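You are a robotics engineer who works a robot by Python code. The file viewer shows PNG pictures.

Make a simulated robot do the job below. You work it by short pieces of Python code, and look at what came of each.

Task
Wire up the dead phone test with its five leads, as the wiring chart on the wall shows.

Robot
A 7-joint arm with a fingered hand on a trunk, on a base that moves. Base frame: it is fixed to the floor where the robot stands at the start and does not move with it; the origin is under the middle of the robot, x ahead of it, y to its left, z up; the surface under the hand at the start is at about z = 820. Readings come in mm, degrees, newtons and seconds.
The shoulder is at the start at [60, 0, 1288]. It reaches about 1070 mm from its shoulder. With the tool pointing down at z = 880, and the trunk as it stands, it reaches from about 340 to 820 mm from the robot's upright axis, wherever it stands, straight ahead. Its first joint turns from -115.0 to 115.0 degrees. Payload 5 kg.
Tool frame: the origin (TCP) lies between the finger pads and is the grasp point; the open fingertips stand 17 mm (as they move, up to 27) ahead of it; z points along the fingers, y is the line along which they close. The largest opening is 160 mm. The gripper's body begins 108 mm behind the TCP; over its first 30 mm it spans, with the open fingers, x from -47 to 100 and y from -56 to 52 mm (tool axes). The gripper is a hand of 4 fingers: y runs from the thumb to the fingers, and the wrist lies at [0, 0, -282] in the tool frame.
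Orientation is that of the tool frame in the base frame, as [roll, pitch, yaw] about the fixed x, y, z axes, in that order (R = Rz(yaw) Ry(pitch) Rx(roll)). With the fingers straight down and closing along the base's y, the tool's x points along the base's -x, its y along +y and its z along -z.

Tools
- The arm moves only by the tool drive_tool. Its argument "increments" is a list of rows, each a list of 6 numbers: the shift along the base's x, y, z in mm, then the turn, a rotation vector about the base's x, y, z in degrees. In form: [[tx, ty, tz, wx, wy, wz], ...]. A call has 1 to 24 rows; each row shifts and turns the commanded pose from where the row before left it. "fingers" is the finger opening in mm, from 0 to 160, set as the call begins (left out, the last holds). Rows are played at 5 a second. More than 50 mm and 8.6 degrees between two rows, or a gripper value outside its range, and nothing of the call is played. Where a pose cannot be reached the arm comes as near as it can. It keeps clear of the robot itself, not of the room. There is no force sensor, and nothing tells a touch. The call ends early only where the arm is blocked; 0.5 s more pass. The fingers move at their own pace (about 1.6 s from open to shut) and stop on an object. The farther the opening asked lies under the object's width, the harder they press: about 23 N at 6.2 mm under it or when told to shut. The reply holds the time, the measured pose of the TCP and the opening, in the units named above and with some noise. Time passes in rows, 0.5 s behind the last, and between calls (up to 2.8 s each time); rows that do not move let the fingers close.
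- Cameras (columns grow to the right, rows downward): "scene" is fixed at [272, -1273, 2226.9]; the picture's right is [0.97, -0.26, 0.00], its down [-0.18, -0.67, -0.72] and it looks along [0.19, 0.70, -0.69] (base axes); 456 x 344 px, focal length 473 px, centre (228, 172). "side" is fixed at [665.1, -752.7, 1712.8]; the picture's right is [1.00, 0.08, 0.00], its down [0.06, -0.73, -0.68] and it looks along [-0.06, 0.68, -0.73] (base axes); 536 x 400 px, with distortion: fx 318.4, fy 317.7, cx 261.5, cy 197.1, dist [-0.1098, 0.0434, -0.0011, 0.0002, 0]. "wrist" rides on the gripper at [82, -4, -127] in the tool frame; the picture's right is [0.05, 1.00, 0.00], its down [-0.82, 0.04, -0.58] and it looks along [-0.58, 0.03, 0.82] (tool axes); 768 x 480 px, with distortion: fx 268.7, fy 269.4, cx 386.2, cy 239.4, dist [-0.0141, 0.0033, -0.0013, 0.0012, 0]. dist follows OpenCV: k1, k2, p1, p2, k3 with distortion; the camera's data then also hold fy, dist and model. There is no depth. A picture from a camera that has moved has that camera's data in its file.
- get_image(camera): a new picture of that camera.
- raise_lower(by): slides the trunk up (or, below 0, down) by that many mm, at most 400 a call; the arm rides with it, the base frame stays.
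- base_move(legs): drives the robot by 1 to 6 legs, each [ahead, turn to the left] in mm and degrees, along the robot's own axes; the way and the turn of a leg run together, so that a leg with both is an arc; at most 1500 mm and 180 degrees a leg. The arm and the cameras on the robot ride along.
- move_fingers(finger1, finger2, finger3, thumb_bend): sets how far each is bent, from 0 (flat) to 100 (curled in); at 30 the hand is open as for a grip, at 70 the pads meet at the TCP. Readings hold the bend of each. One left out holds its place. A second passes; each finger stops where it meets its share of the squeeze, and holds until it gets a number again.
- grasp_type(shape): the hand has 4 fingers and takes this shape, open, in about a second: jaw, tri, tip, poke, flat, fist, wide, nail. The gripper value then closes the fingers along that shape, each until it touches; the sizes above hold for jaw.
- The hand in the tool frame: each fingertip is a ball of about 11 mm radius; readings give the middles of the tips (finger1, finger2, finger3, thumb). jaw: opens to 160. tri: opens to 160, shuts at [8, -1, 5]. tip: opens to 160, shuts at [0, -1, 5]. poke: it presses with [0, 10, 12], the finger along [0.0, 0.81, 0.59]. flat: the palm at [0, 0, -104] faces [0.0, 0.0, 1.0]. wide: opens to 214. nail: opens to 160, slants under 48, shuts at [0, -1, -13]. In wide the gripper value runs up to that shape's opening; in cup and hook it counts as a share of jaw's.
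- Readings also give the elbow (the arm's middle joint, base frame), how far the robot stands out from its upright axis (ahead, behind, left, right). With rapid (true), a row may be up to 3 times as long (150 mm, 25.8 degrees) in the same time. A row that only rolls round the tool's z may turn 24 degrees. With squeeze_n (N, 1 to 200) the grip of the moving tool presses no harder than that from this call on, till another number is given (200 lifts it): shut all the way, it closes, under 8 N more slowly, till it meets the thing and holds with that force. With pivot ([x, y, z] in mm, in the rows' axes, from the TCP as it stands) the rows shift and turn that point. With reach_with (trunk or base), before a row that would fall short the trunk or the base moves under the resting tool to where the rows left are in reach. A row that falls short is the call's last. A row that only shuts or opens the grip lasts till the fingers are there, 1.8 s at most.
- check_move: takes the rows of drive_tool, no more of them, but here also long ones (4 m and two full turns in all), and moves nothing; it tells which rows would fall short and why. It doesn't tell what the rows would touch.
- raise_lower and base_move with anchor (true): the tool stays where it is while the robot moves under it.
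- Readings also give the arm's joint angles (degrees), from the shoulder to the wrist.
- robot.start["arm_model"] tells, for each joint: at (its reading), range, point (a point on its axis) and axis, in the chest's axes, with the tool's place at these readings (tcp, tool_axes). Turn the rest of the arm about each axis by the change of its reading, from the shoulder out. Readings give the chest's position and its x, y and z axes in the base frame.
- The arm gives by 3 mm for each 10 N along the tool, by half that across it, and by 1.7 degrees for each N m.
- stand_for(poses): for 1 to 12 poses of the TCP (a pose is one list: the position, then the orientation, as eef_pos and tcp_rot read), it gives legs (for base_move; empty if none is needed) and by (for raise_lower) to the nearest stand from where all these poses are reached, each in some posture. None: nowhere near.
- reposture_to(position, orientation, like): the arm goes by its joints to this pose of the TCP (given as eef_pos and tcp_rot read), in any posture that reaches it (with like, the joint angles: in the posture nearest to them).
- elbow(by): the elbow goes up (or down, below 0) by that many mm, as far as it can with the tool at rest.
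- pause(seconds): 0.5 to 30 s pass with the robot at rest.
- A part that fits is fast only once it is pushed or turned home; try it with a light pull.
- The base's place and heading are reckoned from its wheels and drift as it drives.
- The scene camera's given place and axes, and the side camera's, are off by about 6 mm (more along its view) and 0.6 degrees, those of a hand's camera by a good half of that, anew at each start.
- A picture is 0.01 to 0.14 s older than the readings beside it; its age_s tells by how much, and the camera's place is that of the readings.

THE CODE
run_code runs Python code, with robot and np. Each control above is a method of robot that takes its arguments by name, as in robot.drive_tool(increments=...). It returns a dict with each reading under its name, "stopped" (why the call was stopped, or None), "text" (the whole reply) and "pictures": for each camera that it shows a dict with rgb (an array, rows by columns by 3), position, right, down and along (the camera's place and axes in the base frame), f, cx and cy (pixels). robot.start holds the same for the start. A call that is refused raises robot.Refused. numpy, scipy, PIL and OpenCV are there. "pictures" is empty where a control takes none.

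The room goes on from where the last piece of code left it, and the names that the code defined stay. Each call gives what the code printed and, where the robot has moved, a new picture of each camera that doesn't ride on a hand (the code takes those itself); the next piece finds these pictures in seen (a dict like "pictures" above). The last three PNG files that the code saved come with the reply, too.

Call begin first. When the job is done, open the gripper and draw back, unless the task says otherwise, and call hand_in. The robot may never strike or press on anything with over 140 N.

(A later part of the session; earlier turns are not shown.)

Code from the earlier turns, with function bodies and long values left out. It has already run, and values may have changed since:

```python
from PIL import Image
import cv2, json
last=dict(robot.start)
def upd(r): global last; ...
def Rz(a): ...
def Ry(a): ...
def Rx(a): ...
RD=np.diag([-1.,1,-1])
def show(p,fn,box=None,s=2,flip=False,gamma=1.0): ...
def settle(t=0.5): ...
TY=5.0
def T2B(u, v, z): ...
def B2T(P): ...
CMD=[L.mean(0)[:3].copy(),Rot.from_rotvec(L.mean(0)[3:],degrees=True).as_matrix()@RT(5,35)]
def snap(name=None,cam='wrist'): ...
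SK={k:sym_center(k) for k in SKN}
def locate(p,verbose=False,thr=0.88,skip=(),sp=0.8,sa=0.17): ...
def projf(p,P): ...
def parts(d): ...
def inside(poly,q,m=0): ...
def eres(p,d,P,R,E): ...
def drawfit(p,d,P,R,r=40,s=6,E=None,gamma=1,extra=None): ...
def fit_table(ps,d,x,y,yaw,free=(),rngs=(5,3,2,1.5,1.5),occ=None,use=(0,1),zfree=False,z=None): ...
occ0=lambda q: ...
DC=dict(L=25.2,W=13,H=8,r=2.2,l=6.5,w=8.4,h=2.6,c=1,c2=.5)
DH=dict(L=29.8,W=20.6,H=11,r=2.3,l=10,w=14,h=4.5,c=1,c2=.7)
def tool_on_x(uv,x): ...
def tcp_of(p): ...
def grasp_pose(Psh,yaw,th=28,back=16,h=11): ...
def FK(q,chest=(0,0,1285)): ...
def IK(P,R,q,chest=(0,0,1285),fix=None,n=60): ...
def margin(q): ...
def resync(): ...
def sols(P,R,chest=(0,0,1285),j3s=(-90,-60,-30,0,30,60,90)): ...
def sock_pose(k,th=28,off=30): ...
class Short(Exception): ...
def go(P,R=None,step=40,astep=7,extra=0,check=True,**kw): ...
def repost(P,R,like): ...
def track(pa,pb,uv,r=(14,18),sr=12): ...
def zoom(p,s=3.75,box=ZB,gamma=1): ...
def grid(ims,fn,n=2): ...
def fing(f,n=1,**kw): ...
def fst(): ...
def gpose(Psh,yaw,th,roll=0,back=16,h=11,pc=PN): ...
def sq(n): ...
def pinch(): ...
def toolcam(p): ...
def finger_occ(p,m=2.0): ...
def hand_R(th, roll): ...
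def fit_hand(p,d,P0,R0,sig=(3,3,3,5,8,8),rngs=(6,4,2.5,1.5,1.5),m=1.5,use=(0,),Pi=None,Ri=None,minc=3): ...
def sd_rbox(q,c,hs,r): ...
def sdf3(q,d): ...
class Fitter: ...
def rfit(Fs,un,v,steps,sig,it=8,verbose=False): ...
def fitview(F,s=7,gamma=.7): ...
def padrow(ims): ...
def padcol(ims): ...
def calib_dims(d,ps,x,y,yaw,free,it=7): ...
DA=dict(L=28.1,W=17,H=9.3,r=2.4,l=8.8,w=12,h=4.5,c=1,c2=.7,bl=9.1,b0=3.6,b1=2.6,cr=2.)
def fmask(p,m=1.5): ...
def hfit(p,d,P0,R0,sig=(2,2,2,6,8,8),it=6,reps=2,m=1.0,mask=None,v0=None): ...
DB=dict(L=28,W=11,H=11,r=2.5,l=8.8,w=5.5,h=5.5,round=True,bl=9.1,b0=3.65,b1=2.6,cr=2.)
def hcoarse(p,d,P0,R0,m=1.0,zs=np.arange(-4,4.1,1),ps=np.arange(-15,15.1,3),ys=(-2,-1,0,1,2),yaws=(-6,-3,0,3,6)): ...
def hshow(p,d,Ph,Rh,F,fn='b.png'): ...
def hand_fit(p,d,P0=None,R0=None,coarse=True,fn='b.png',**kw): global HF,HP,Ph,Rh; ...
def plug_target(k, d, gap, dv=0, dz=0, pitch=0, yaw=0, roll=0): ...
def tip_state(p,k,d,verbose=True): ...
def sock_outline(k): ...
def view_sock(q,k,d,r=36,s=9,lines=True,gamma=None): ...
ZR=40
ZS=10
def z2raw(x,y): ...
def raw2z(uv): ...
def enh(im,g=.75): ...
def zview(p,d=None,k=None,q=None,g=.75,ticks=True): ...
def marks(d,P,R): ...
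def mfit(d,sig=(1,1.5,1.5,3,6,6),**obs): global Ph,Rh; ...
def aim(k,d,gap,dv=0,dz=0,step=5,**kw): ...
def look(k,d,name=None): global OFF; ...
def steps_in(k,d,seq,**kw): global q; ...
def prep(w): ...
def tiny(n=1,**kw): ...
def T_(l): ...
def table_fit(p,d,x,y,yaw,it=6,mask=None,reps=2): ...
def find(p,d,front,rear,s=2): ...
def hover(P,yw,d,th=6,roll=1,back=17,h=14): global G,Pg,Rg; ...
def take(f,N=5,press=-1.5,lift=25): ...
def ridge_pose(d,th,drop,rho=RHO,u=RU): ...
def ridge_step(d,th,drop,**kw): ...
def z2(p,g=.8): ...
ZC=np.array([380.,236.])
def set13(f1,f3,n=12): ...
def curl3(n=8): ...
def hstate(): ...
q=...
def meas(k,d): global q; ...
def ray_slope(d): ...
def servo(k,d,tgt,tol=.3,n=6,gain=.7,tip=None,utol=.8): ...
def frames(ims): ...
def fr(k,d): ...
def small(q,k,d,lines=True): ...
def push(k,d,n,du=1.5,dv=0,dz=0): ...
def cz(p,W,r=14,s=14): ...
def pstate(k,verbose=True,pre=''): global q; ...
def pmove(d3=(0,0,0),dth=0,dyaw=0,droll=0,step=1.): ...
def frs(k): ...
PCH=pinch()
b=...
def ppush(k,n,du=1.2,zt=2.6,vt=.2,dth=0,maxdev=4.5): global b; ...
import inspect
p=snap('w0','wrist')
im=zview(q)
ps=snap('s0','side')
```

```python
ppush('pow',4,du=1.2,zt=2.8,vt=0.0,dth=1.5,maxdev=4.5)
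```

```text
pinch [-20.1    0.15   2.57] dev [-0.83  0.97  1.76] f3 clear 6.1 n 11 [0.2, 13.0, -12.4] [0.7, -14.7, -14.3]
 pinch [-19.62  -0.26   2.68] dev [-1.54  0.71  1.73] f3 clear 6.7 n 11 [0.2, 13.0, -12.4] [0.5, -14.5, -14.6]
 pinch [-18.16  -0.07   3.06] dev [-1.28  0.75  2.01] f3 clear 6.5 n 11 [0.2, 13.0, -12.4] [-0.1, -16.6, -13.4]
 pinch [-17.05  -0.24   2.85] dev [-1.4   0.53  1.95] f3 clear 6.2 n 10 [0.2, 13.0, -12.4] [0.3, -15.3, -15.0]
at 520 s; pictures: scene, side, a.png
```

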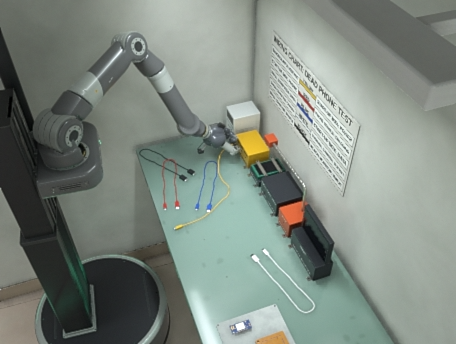

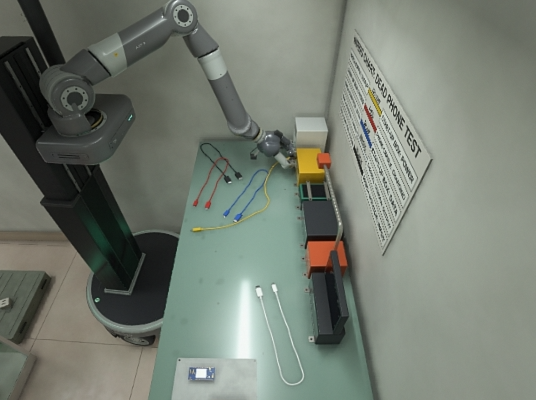

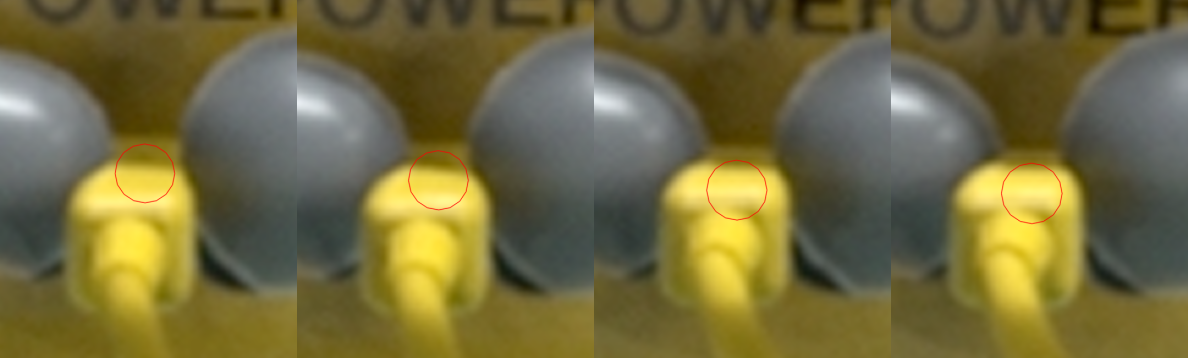

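```python
pmove((-1.0,0,0))
r=upd(robot.move_fingers(finger2=70,thumb_bend=59)); print(last['bend'],last['fingertips'])
pstate('pow'); f1=zview(q)
r=upd(robot.move_fingers(finger2=68,thumb_bend=57)); print(last['bend'],last['fingertips'])
pstate('pow'); f2=zview(q)
Image.fromarray(np.hstack([f1,f2])).save('a.png')
```

```text
[16.0, 73.0, 100.0, 57.0] [[29.6, 107.0, -1.6], [-0.5, 11.1, -6.8], [-29.9, -24.5, -52.7], [-0.1, -19.1, -8.7]]
 pinch [-18.77   0.73   3.2 ] dev [-2.09  1.48  2.33] f3 clear 8.0 n 13 [-0.5, 11.1, -6.8] [-0.1, -19.1, -8.7]
[16.0, 70.0, 100.0, 56.0] [[29.6, 107.0, -1.6], [-0.2, 17.5, -2.2], [-29.9, -24.5, -52.7], [0.1, -23.2, -6.8]]
 pinch [-20.72   1.03   2.34] dev [-4.08  1.75  1.42] f3 clear 9.4 n 13 [-0.2, 17.5, -2.2] [0.1, -23.2, -6.8]
at 523 s; pictures: scene, side, a.png
```

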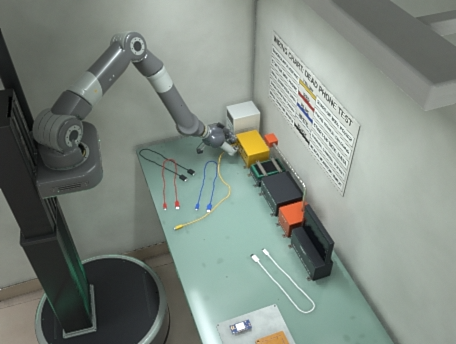

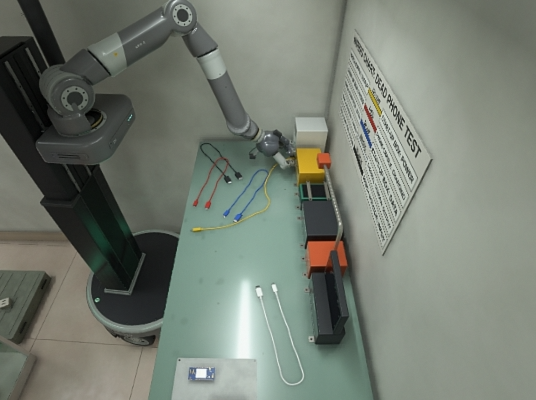

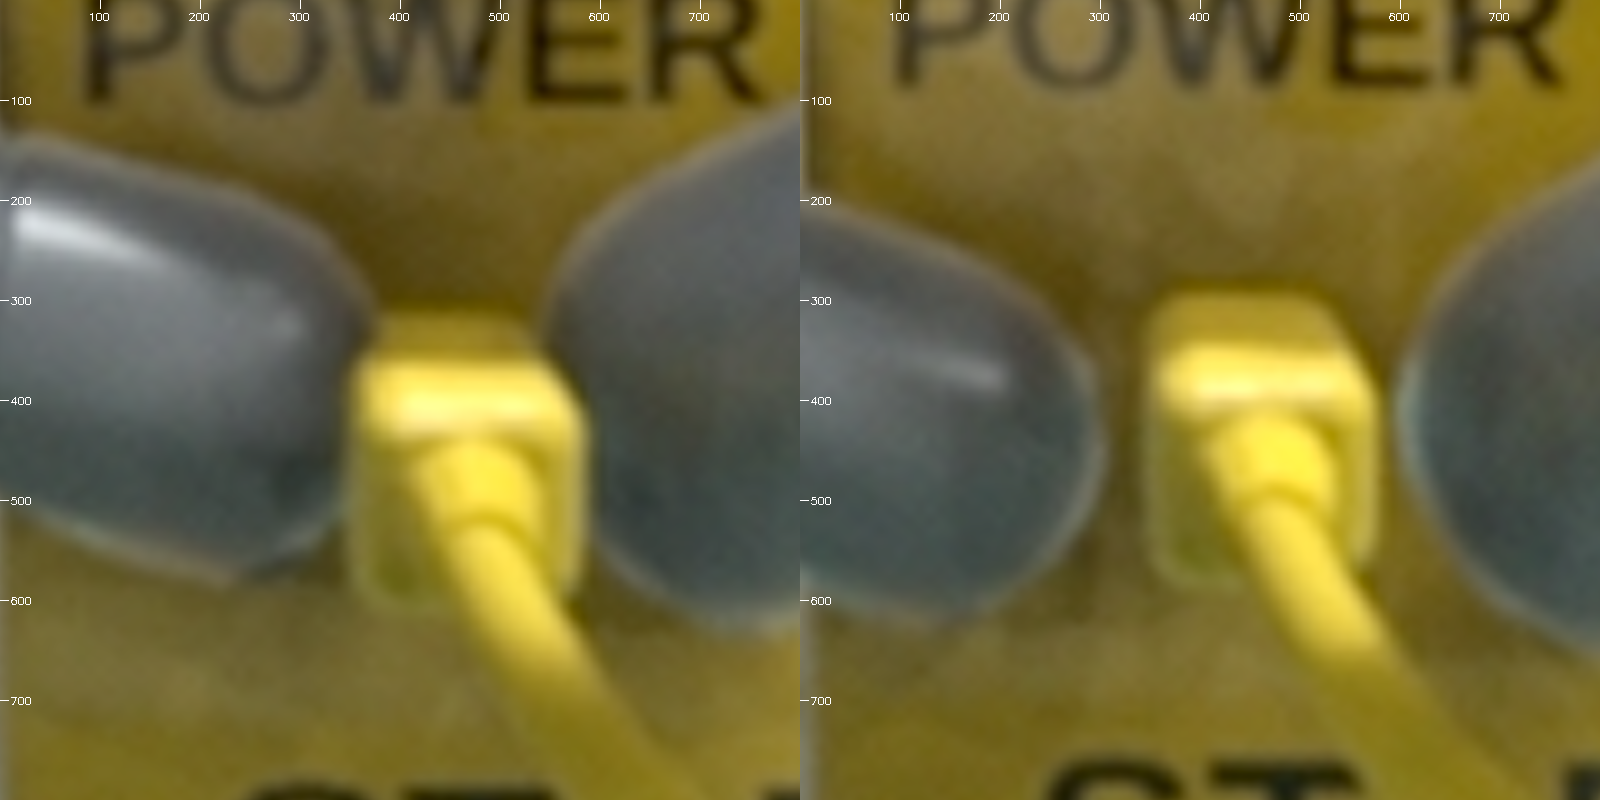

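```python
pmove((-9,0,0),step=3)
pstate('pow')
pmove((-6,0,22),step=8)
pmove((-5,0,15),dth=-14,step=8)
pmove((0,0,5),dth=-14,step=8)
settle()
pstate('pow')
show(q,'w.png',None,2,True)
print(last['tcp_rot'])
```

```text
pinch [-24.26  -0.13   1.85] dev [1.4  0.62 0.96] f3 clear 12.6 n 15 [0.2, 17.3, 0.0] [0.3, -32.1, -4.3]
 pinch [-36.67  -0.03  44.92] dev [0.05 0.71 2.09] f3 clear 36.6 n 19 [-0.2, 13.6, 6.1] [-0.3, -33.2, -3.8]
[176.3, 21.0, -175.8]
at 531 s; pictures: scene, side, w.png
```

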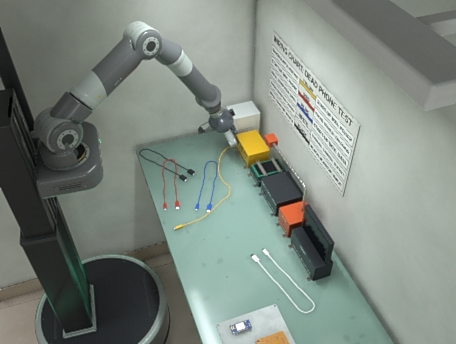

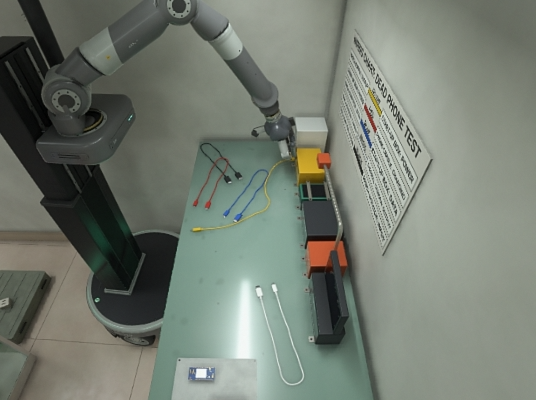

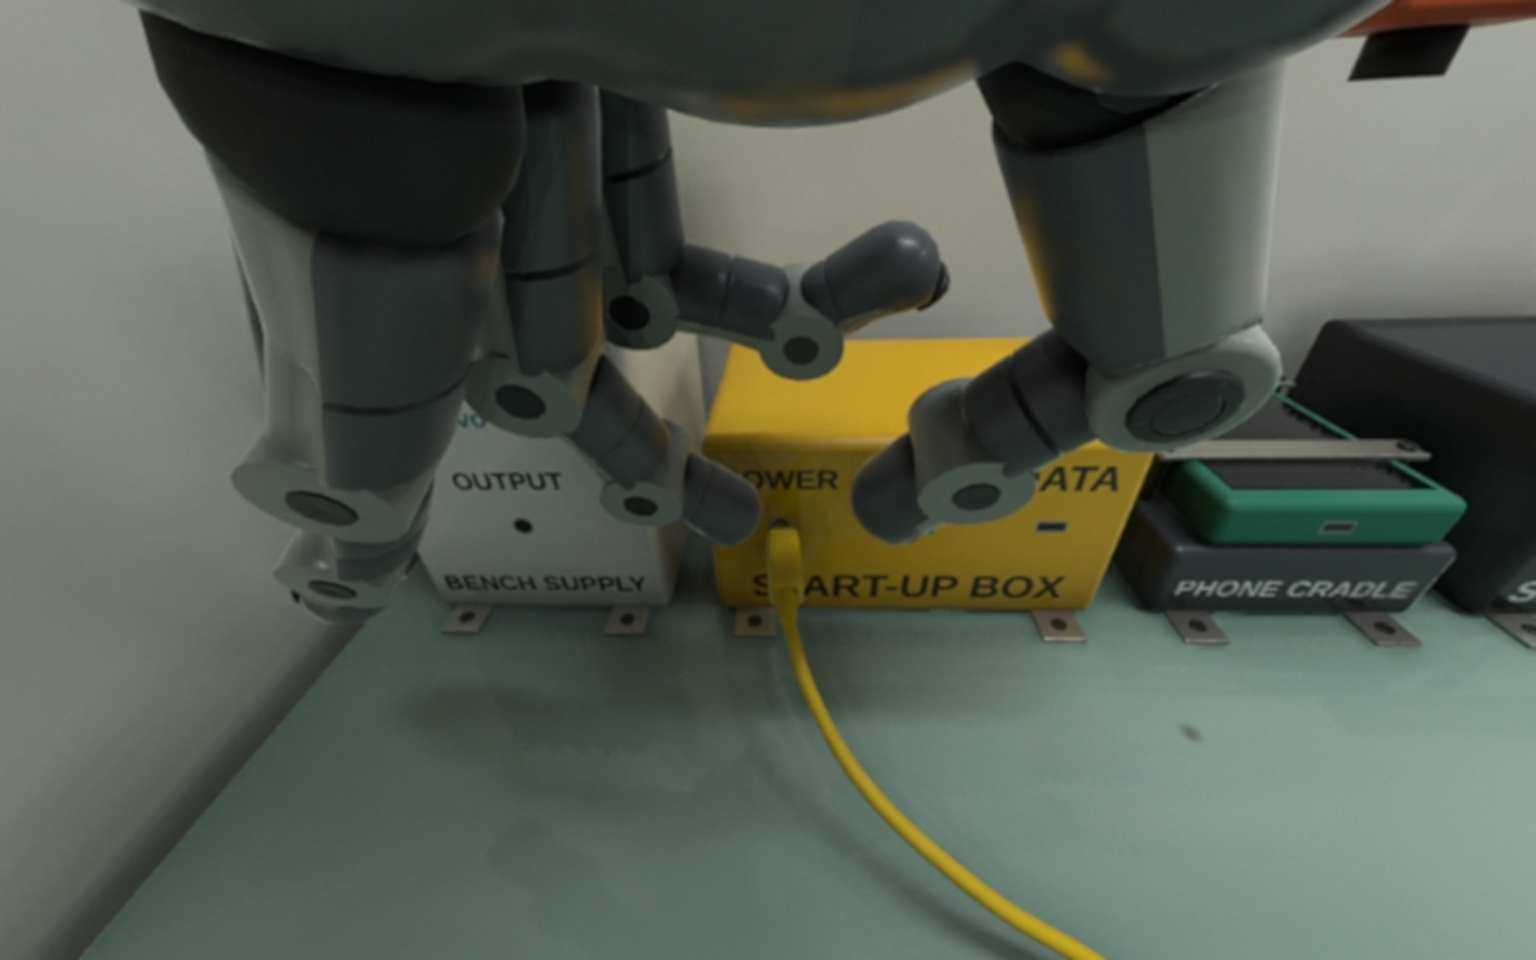

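```python
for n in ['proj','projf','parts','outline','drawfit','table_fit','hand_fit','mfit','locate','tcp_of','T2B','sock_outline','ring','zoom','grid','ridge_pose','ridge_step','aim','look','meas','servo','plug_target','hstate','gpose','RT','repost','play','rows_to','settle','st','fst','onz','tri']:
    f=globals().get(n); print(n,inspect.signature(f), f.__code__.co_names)
print(SK['pow'], q.keys())
print([ (type(a), getattr(a,'shape',None)) for a in parts(DB)])
```

```text
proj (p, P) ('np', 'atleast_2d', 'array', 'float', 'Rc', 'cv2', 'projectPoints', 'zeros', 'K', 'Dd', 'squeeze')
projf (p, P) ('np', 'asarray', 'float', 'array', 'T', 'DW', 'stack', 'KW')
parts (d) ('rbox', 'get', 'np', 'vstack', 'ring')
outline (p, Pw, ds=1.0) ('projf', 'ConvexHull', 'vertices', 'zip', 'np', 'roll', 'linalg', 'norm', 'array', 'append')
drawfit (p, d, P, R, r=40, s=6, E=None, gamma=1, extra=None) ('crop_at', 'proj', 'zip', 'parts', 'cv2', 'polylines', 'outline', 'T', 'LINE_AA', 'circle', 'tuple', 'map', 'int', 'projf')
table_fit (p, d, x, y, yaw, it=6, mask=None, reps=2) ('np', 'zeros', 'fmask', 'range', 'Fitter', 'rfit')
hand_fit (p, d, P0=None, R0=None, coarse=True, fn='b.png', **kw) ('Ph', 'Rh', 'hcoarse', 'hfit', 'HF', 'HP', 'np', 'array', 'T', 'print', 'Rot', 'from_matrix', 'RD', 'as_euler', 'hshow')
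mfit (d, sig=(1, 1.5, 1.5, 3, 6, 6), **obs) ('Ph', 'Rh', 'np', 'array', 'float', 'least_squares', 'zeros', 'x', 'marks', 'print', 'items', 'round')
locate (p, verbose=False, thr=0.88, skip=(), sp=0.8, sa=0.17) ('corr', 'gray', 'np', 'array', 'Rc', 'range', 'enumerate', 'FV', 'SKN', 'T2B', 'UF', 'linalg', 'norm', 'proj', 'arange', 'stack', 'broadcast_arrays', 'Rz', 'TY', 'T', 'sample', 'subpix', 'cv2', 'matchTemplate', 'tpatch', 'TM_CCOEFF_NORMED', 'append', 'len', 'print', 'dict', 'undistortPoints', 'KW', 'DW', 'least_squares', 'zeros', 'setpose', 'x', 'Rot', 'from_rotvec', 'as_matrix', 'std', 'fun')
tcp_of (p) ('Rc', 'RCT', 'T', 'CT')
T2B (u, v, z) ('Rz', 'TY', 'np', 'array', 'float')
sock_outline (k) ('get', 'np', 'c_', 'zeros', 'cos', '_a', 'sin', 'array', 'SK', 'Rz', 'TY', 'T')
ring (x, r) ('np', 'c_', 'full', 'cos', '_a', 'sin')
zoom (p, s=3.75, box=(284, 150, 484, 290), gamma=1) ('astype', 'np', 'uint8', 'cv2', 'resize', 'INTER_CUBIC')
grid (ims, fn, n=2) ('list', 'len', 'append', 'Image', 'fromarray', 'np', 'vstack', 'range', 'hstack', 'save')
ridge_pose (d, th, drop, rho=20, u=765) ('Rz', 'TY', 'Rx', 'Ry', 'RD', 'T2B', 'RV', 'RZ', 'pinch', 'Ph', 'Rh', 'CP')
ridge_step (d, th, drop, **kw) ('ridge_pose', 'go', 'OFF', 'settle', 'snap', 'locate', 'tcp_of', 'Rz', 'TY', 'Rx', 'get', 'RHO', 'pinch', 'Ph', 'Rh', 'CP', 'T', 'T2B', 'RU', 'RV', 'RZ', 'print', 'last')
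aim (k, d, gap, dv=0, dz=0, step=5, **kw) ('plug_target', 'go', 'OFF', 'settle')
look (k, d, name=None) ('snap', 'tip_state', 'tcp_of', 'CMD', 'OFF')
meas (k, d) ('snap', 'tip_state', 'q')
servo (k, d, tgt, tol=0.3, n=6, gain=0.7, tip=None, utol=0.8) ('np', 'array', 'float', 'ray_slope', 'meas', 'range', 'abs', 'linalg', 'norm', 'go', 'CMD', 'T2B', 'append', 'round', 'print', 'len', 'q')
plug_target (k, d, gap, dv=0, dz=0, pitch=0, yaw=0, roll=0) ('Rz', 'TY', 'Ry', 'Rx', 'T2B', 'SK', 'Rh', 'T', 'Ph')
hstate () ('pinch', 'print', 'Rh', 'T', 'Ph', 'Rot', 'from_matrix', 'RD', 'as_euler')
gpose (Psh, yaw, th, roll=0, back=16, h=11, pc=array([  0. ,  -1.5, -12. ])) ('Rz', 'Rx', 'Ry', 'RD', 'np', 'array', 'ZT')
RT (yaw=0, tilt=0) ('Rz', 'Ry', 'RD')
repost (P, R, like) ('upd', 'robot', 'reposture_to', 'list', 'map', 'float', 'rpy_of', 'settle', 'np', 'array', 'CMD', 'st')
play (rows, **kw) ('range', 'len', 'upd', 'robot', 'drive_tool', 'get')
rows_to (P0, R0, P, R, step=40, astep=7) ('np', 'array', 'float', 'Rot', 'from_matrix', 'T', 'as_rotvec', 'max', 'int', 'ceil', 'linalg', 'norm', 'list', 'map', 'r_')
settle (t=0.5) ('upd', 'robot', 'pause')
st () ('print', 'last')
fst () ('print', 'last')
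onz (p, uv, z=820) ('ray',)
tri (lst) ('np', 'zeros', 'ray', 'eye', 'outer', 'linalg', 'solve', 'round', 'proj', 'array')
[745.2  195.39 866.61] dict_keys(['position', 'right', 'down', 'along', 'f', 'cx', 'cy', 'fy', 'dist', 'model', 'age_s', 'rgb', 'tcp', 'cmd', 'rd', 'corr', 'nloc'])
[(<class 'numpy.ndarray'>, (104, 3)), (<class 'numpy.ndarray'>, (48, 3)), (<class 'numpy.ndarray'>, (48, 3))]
at 531 s; pictures: none, as the robot has not moved
```

```python
for D in (DC,DH): D.update(bl=9.1,b0=3.6,b1=2.6,cr=2.)
print([(a.min(0).round(1),a.max(0).round(1)) for a in parts(DB)])
from scipy.spatial import ConvexHull
def cropz(p,c,r=30,s=10,g=0.8):
    # upright zoom about raw pixel c
    M=np.array([[-1/s,0,c[0]+r],[0,-1/s,c[1]+r]],float)
    im=(255*(p['rgb']/255.)**g).astype(np.float32)
    o=cv2.warpAffine(im,M,(2*r*s,2*r*s),flags=cv2.INTER_CUBIC|cv2.WARP_INVERSE_MAP)
    o=np.clip(o,0,255).astype(np.uint8).copy()
    return o,(lambda uv:(np.array([c[0]+r,c[1]+r])-np.asarray(uv))*s)
def sockpose(k,gap,pitch=0,yaw=0,roll=0,dv=0,dz=0,d=None):
    R=Rz(TY+yaw)@Ry(pitch)@Rx(roll)
    S=T2B(*(SK[k]+np.array([0,dv,dz])))
    return S-R[:,0]*gap,R
def over(p,k,d,gap=None,r=30,s=10,g=0.8,**kw):
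    c=projf(p,T2B(*(SK[k]+[-15,0,0]))[None])[0]
    o,f=cropz(p,c,r,s,g)
    if gap is not None:
        P,R=sockpose(k,gap,**kw)
        for i,a in enumerate(parts(d)):
            if i==1: continue
            uv=f(projf(p,a@R.T+P)); h=ConvexHull(uv).vertices
            cv2.polylines(o,[np.round(uv[h]*16).astype(np.int32)],True,(255,0,0),1,cv2.LINE_AA,4)
        uv=f(projf(p,sock_outline(k))); cv2.polylines(o,[np.round(uv*16).astype(np.int32)],True,(0,255,255),1,cv2.LINE_AA,4)
        cv2.putText(o,'gap %.1f'%gap,(5,20),0,0.7,(255,255,255),2)
    return o
grid([over(q,'pow',DB,g_,r=32,s=7) for g_ in (None,0,3,5)],'a.png',4)
```

```text
[(array([-27.5,  -5.1,  -5.1]), array([0. , 5.1, 5.1])), (array([ 0. , -2.8, -2.8]), array([9.6, 2.8, 2.8])), (array([-47.5,  -3.3,  -3.3]), array([-27.5,   3.3,   3.3]))]
at 531 s; pictures: a.png
```

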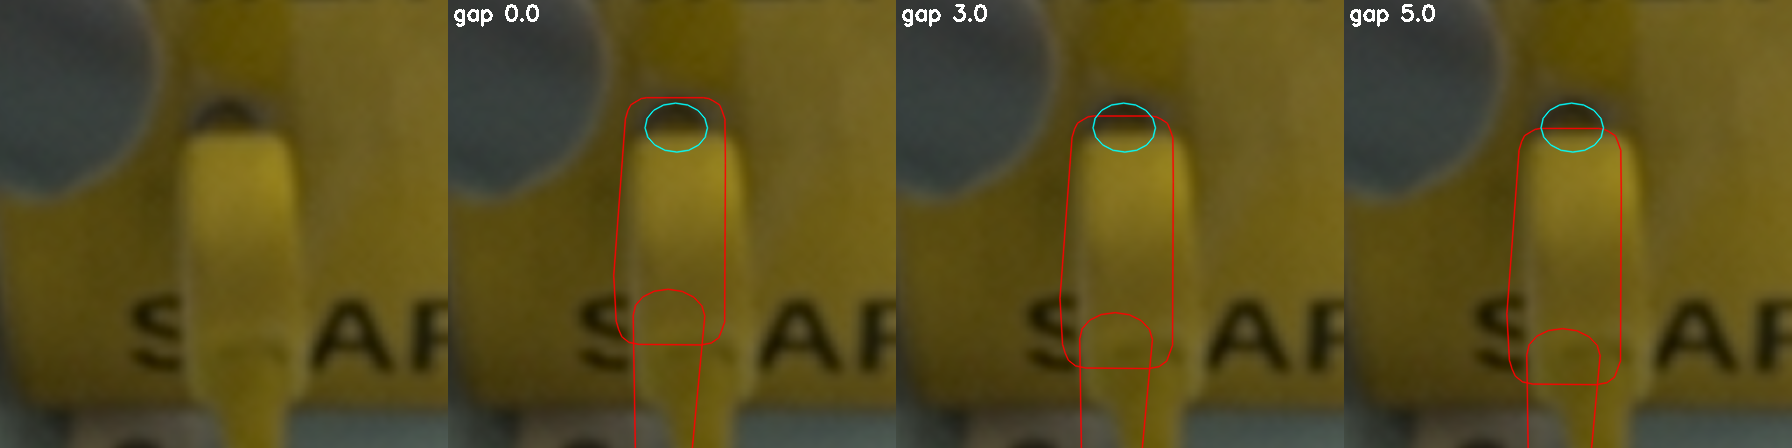

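```python
sq(20)
for f2,tb in [(60,56),(62,60),(64,62),(66,64),(68,66),(70,68),(64,62)]:
    upd(robot.move_fingers(finger2=f2,thumb_bend=tb)); a=(last['bend'],last['fingertips'][1],last['fingertips'][3])
    settle(0.6)
    print(f2,tb,a,'->',last['bend'],last['fingertips'][1],last['fingertips'][3])
print(last['fingertips'])
p=snap('w0'); show(p,'w.png',(234,120,534,320),4,True)
```

```text
60 56 ([16.0, 60.0, 100.0, 56.0], [-0.3, 30.4, 5.9], [0.7, -41.2, 4.1]) -> [16.0, 60.0, 100.0, 56.0] [-0.3, 30.4, 5.9] [0.7, -41.2, 4.1]
62 60 ([16.0, 62.0, 100.0, 60.0], [0.4, 26.6, 6.2], [0.1, -32.9, 4.8]) -> [16.0, 62.0, 100.0, 60.0] [0.4, 26.6, 6.2] [0.1, -32.9, 4.8]
64 62 ([16.0, 64.0, 100.0, 62.0], [-0.8, 22.6, 6.8], [0.0, -28.7, 3.8]) -> [16.0, 64.0, 100.0, 62.0] [-0.8, 22.6, 6.8] [0.0, -28.7, 3.8]
66 64 ([16.0, 66.0, 100.0, 63.0], [-0.5, 18.9, 5.9], [-0.2, -25.2, 5.1]) -> [16.0, 66.0, 100.0, 64.0] [-0.5, 18.9, 5.9] [-0.2, -25.2, 5.1]
68 66 ([16.0, 68.0, 100.0, 65.0], [-0.2, 15.2, 5.9], [0.8, -20.9, 4.2]) -> [16.0, 68.0, 100.0, 65.0] [-0.2, 15.2, 5.9] [0.8, -20.9, 4.2]
70 68 ([16.0, 70.0, 100.0, 67.0], [-0.3, 11.1, 5.5], [-0.5, -17.2, 3.7]) -> [16.0, 70.0, 100.0, 67.0] [-0.3, 11.1, 5.5] [-0.5, -17.2, 3.7]
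64 62 ([16.0, 64.0, 100.0, 62.0], [0.9, 23.0, 7.2], [0.3, -29.3, 4.0]) -> [16.0, 64.0, 100.0, 62.0] [0.9, 23.0, 7.2] [0.3, -29.3, 4.0]
[[30.0, 106.5, 0.4], [0.9, 23.0, 7.2], [-29.9, -24.5, -52.7], [0.3, -29.3, 4.0]]
at 542 s; pictures: scene, side, w.png
```

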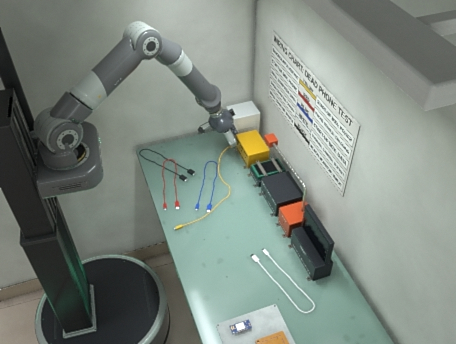

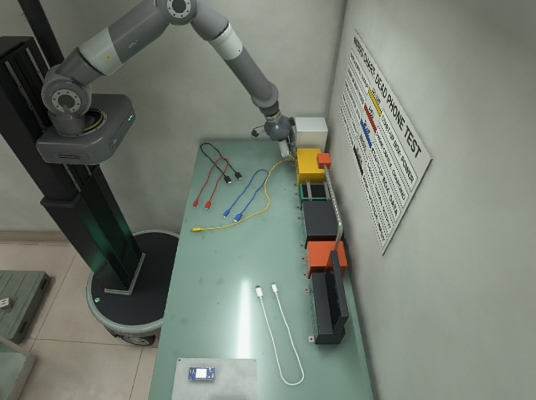

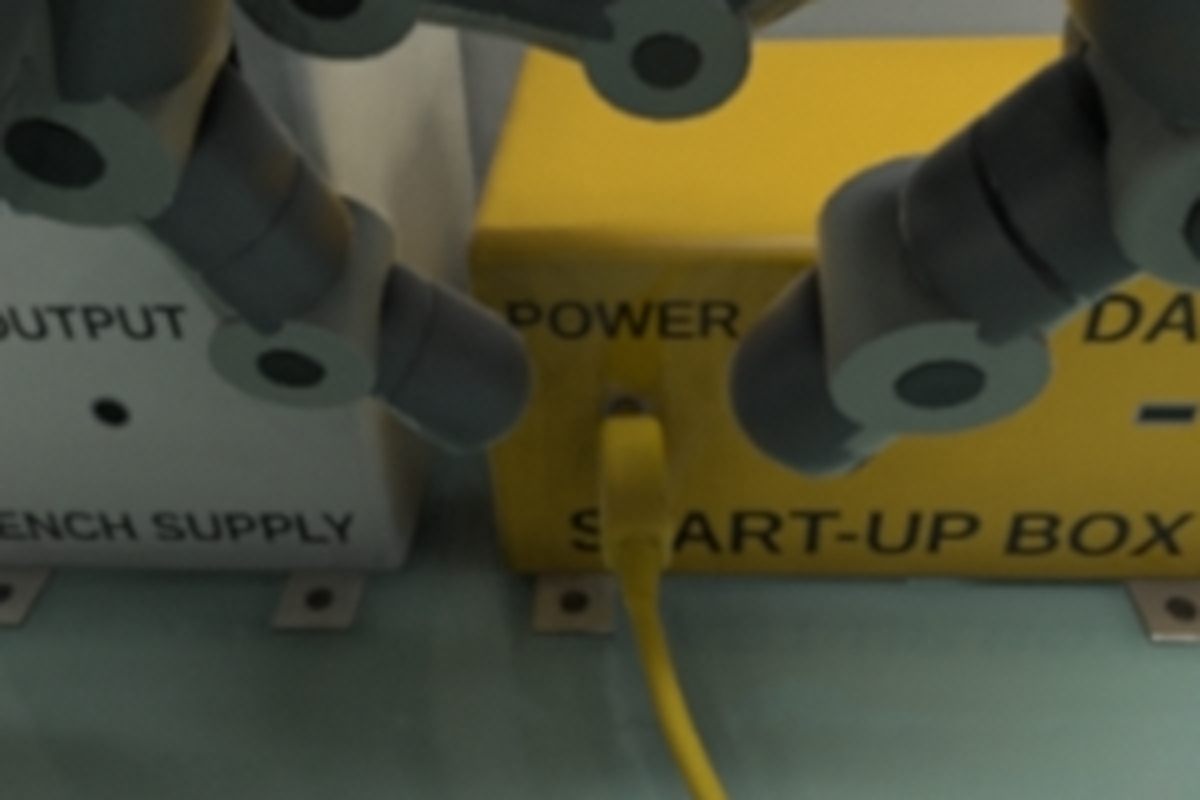

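```python
PCH=np.array([0,0,5.])
def theta():
    R=CMD[1] if isinstance(CMD,(list,tuple)) else CMD['R']
    z=Rz(-TY)@R[:,2]; return np.degrees(np.arctan2(z[0],-z[2]))
print(type(CMD),CMD)
print(theta())
pstate('pow'); print(b)
```

```text
<class 'list'> [array([693.54, 256.13, 897.96]), array([[-0.93, -0.1 ,  0.35],
       [-0.07,  0.99,  0.09],
       [-0.35,  0.06, -0.93]])]
20.78953428720797
 pinch [-30.11   0.34  28.79] dev [0.08 0.73 2.1 ] f3 clear 36.6 n 20 [0.9, 23.0, 7.2] [0.3, -29.3, 4.0]
[-17.05  -0.24   2.85]
at 542 s; pictures: none, as the robot has not moved
```

```python
def HR(th,roll=0,yaw=0): return Rz(TY+yaw)@Rx(roll)@Ry(-th)@RD
print(HR(20.8).round(2))
FREE=np.array([0.1,0.7,2.1])
def pst(k,pr=True,pre=''):
    global q,b,dev
    q=locate(snap())
    P,R=tcp_of(q)
    b=np.array(B2T(P+R@PCH))-SK[k]
    c=np.array(B2T(CMD[0]+CMD[1]@PCH))-SK[k]
    dev=b-c
    if pr: print(pre,'pinch',b.round(2),'dev-free',(dev-FREE).round(2),'n',q['nloc'],last['fingertips'][1],last['fingertips'][3])
    return b
def pgo(k,uvz,th,roll=0,yaw=0,step=8,astep=4,**kw):
    R=HR(th,roll,yaw)
    go(T2B(*(SK[k]+np.array(uvz,float)-FREE))-R@PCH,R,step=step,astep=astep,**kw)
pgo('pow',[-40,-1.5,20],30)
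upd(robot.move_fingers(finger2=65,thumb_bend=65))
pgo('pow',[-39.5,-1.5,-1.5],30,step=5); settle()
pst('pow')
f1=over(q,'pow',DB,4.7,r=50,s=8,pitch=-4,yaw=4)
Image.fromarray(f1).save('a.png')
```

```text
[[-0.93 -0.09  0.35]
 [-0.08  1.    0.03]
 [-0.36  0.   -0.93]]
 pinch [-39.97  -1.24  -1.85] dev-free [-0.47  0.26 -0.35] n 11 [-0.3, 19.7, 7.0] [-0.3, -23.5, 4.0]
at 546 s; pictures: scene, side, a.png
```

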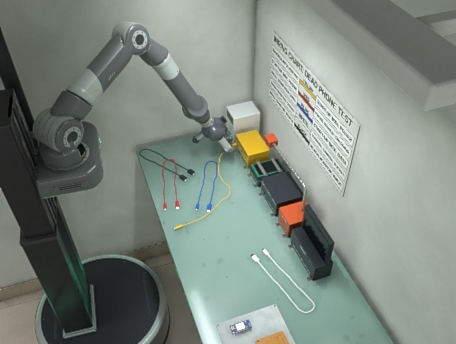

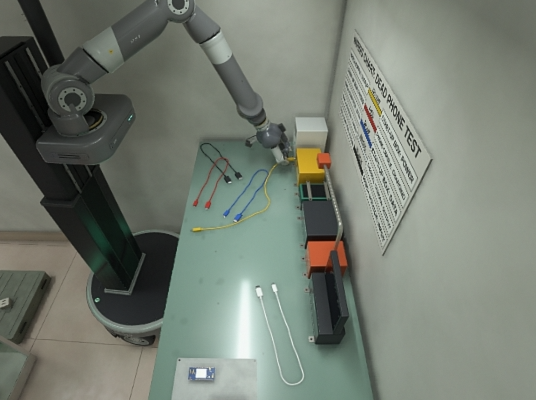

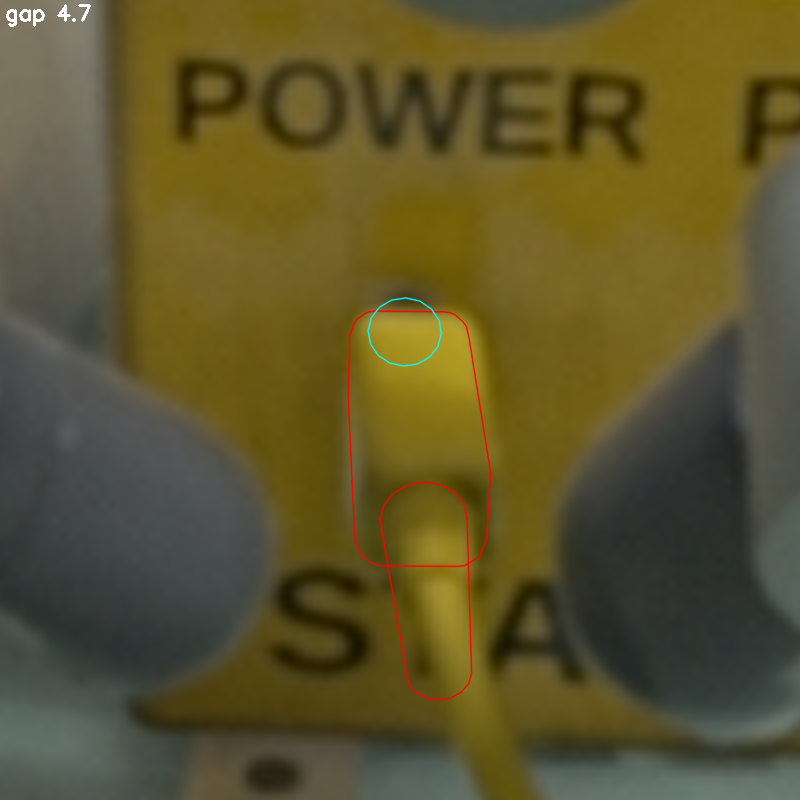

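```python
pgo('pow',[-39,-2,-2.0],30,step=2)
upd(robot.move_fingers(finger2=73,thumb_bend=73)); settle(0.5)
pst('pow'); print(last['bend']); ims=[over(q,'pow',DB,0,r=40,s=5)]
pgo('pow',[-38.5,0,0],30,step=1.5); settle()
pst('pow'); ims.append(over(q,'pow',DB,0,r=40,s=5))
for u in (-37,-35.5):
    pgo('pow',[u,0,0],30,step=1.5); settle()
    pst('pow'); ims.append(over(q,'pow',DB,0,r=40,s=5))
grid(ims,'a.png',4)
```

```text
pinch [-40.1   -2.44  -1.95] dev-free [-1.1  -0.44  0.05] n 11 [0.7, 16.8, 6.3] [-0.1, -4.8, 1.3]
[16.0, 67.0, 100.0, 74.0]
 pinch [-40.09  -1.08  -0.66] dev-free [-1.59 -1.08 -0.66] n 12 [0.7, 16.8, 6.3] [0.0, -4.4, 1.1]
 pinch [-39.79  -0.6   -0.73] dev-free [-2.79 -0.6  -0.73] n 12 [0.7, 16.8, 6.3] [0.5, -4.5, -0.3]
go err [-4.14 -0.28 -0.74] [ 0.16  0.11 -0.1 ]
 pinch [-39.62  -0.39  -1.11] dev-free [-4.12 -0.39 -1.11] n 11 [0.2, 17.8, 6.3] [0.5, -4.5, -0.3]
at 551 s; pictures: scene, side, a.png
```

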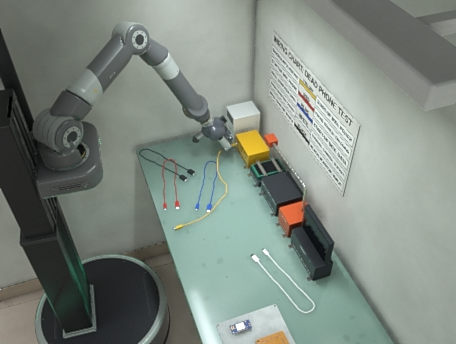

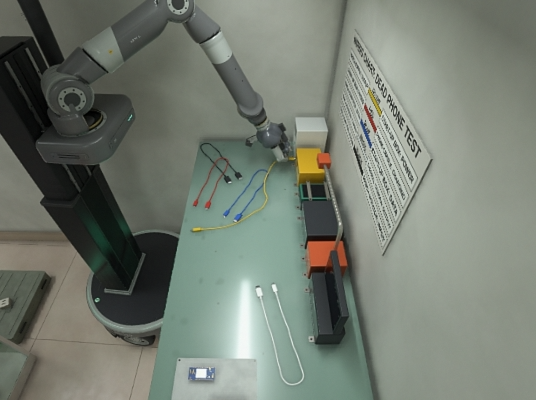

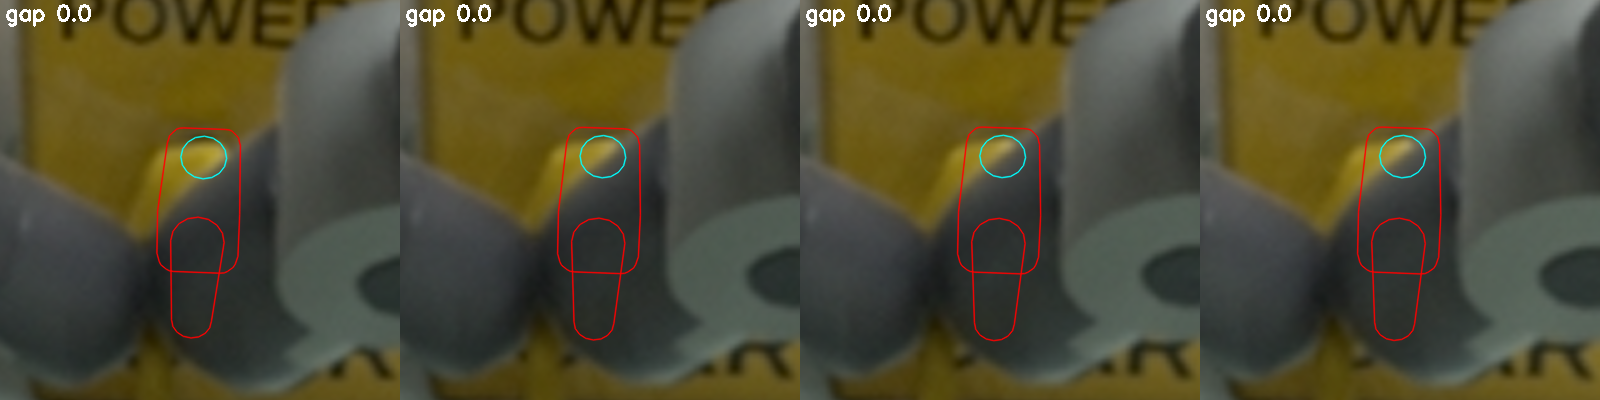

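```python
pgo('pow',[-39.5,0,0],30,step=2)
PCH=np.array([0.3,7.0,3.5])
pst('pow')
ims=[]
u0=b[0]
pgo('pow',[u0,0,0],30,step=1.5); settle()
pst('pow'); ims.append(over(q,'pow',DB,0,r=40,s=5))
for du in (1.5,3,4.2):
    pgo('pow',[u0+du,0,0],30,step=1.5); settle()
    pst('pow'); ims.append(over(q,'pow',DB,0,r=40,s=5))
grid(ims,'a.png',4)
```

```text
pinch [-41.02   6.55   0.82] dev-free [-0.51 -0.45 -0.33] n 12 [0.2, 17.8, 6.3] [0.5, -4.5, -0.3]
 pinch [-42.08   0.23  -0.29] dev-free [-1.06  0.23 -0.29] n 11 [-0.2, 19.3, 6.8] [0.2, -1.6, -0.9]
go err [-3.76 -0.24  1.61] [ 0.19 -0.18  0.2 ]
 pinch [-41.94   0.2   -0.55] dev-free [-2.42  0.2  -0.55] n 11 [-0.2, 19.3, 6.8] [0.2, -1.6, -0.9]
 pinch [-40.84   1.12  -0.43] dev-free [-2.83  1.12 -0.43] n 13 [0.4, 8.8, 2.8] [0.6, -14.9, 4.1]
go err [-5.35 -1.28  1.21] [0.17 0.02 0.2 ]
 pinch [-41.69  -0.46  -0.98] dev-free [-4.87 -0.46 -0.98] n 11 [0.6, 15.1, 4.7] [1.0, -0.3, -2.8]
at 557 s; pictures: scene, side, a.png
```

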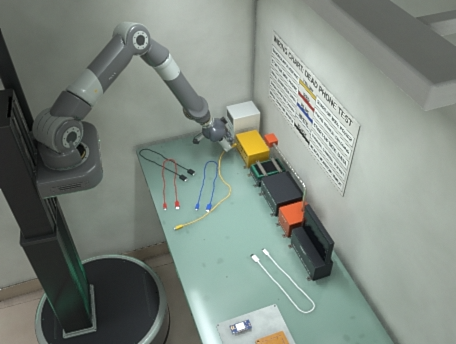

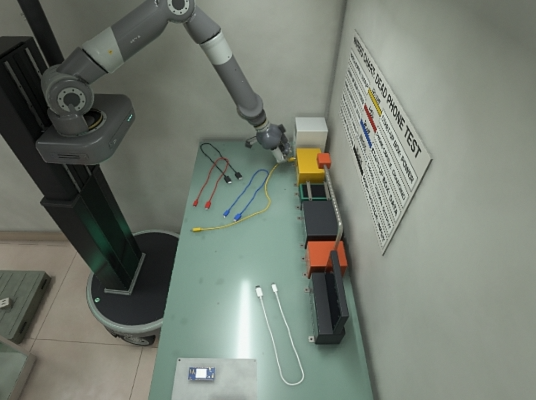

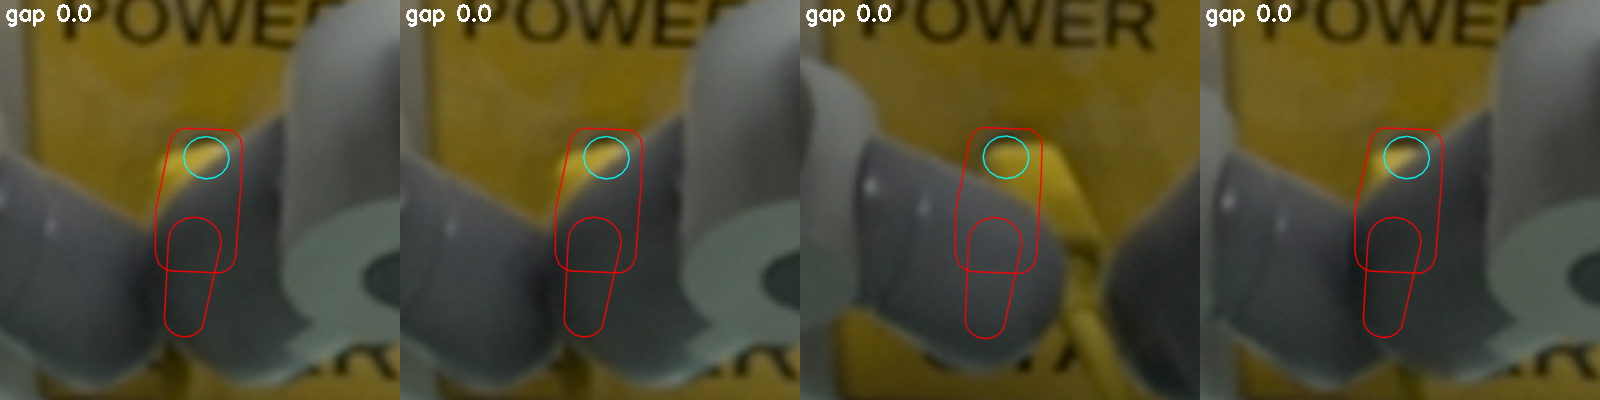

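```python
pgo('pow',[-42,0,0],30,step=3)
upd(robot.move_fingers(finger2=62,thumb_bend=62)); settle()
PCH=np.array([0,0,5.])
pst('pow')
f1=over(q,'pow',DB,4.7,r=50,s=8,pitch=-4,yaw=4)
f0=over(q,'pow',DB,None,r=50,s=8)
Image.fromarray(np.hstack([f0,f1])).save('a.png')
```

```text
pinch [-41.84  -7.21  -1.71] dev-free [-0.85 -0.21 -0.56] n 11 [0.1, 27.1, 5.7] [0.4, -27.9, 3.8]
at 559 s; pictures: scene, side, a.png
```

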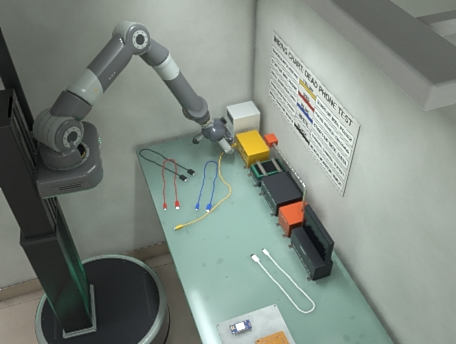

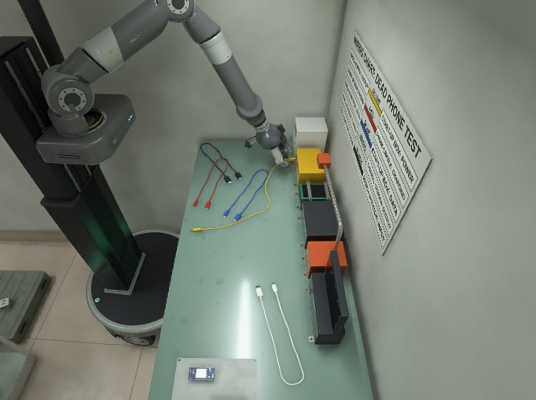

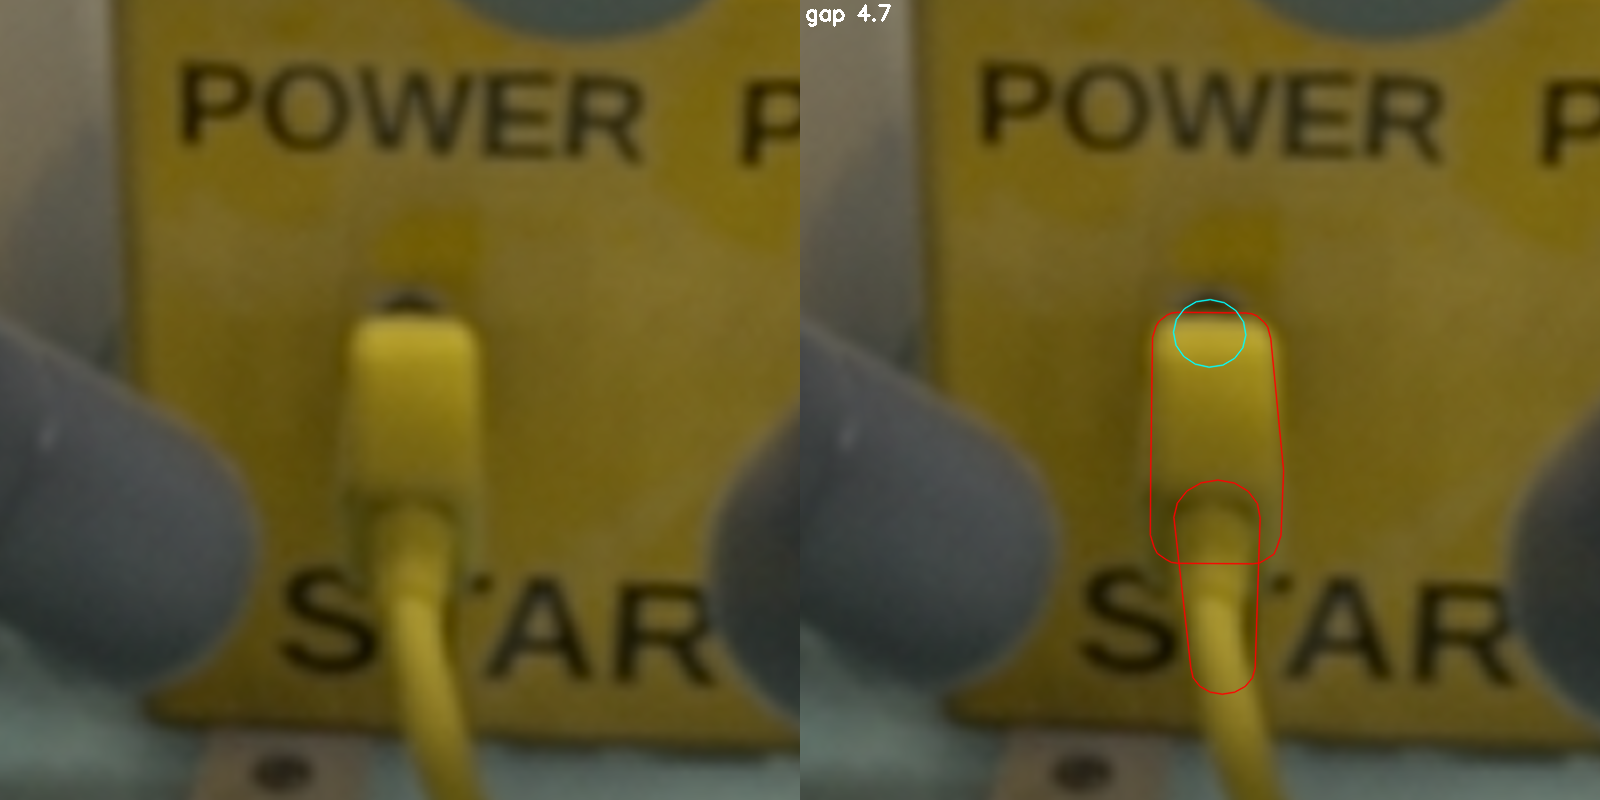

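```python
sq(200)
pgo('pow',[-42,-1.2,-3.8],30,step=3); settle()
upd(robot.move_fingers(finger2=67,thumb_bend=67)); pst('pow'); ims=[over(q,'pow',DB,0,r=40,s=6)]
upd(robot.move_fingers(finger2=69,thumb_bend=69)); settle(); pst('pow'); ims.append(over(q,'pow',DB,0,r=40,s=6)); print(last['bend'])
pgo('pow',[-39.5,-1.0,-3.2],30,step=1.5); settle(); pst('pow'); ims.append(over(q,'pow',DB,0,r=40,s=6))
grid(ims,'a.png',3)
```

```text
pinch [-42.71  -1.57  -4.34] dev-free [-0.71 -0.37 -0.54] n 11 [-0.2, 15.5, 6.5] [-0.3, -18.3, 4.8]
 pinch [-42.73  -1.56  -4.25] dev-free [-0.73 -0.36 -0.45] n 11 [0.0, 13.2, 6.0] [-0.5, -15.0, 4.4]
[4.0, 69.0, 100.0, 69.0]
 pinch [-40.64  -1.07  -4.46] dev-free [-1.14 -0.07 -1.26] n 11 [0.0, 13.2, 6.0] [-0.5, -15.0, 4.4]
at 565 s; pictures: scene, side, a.png
```

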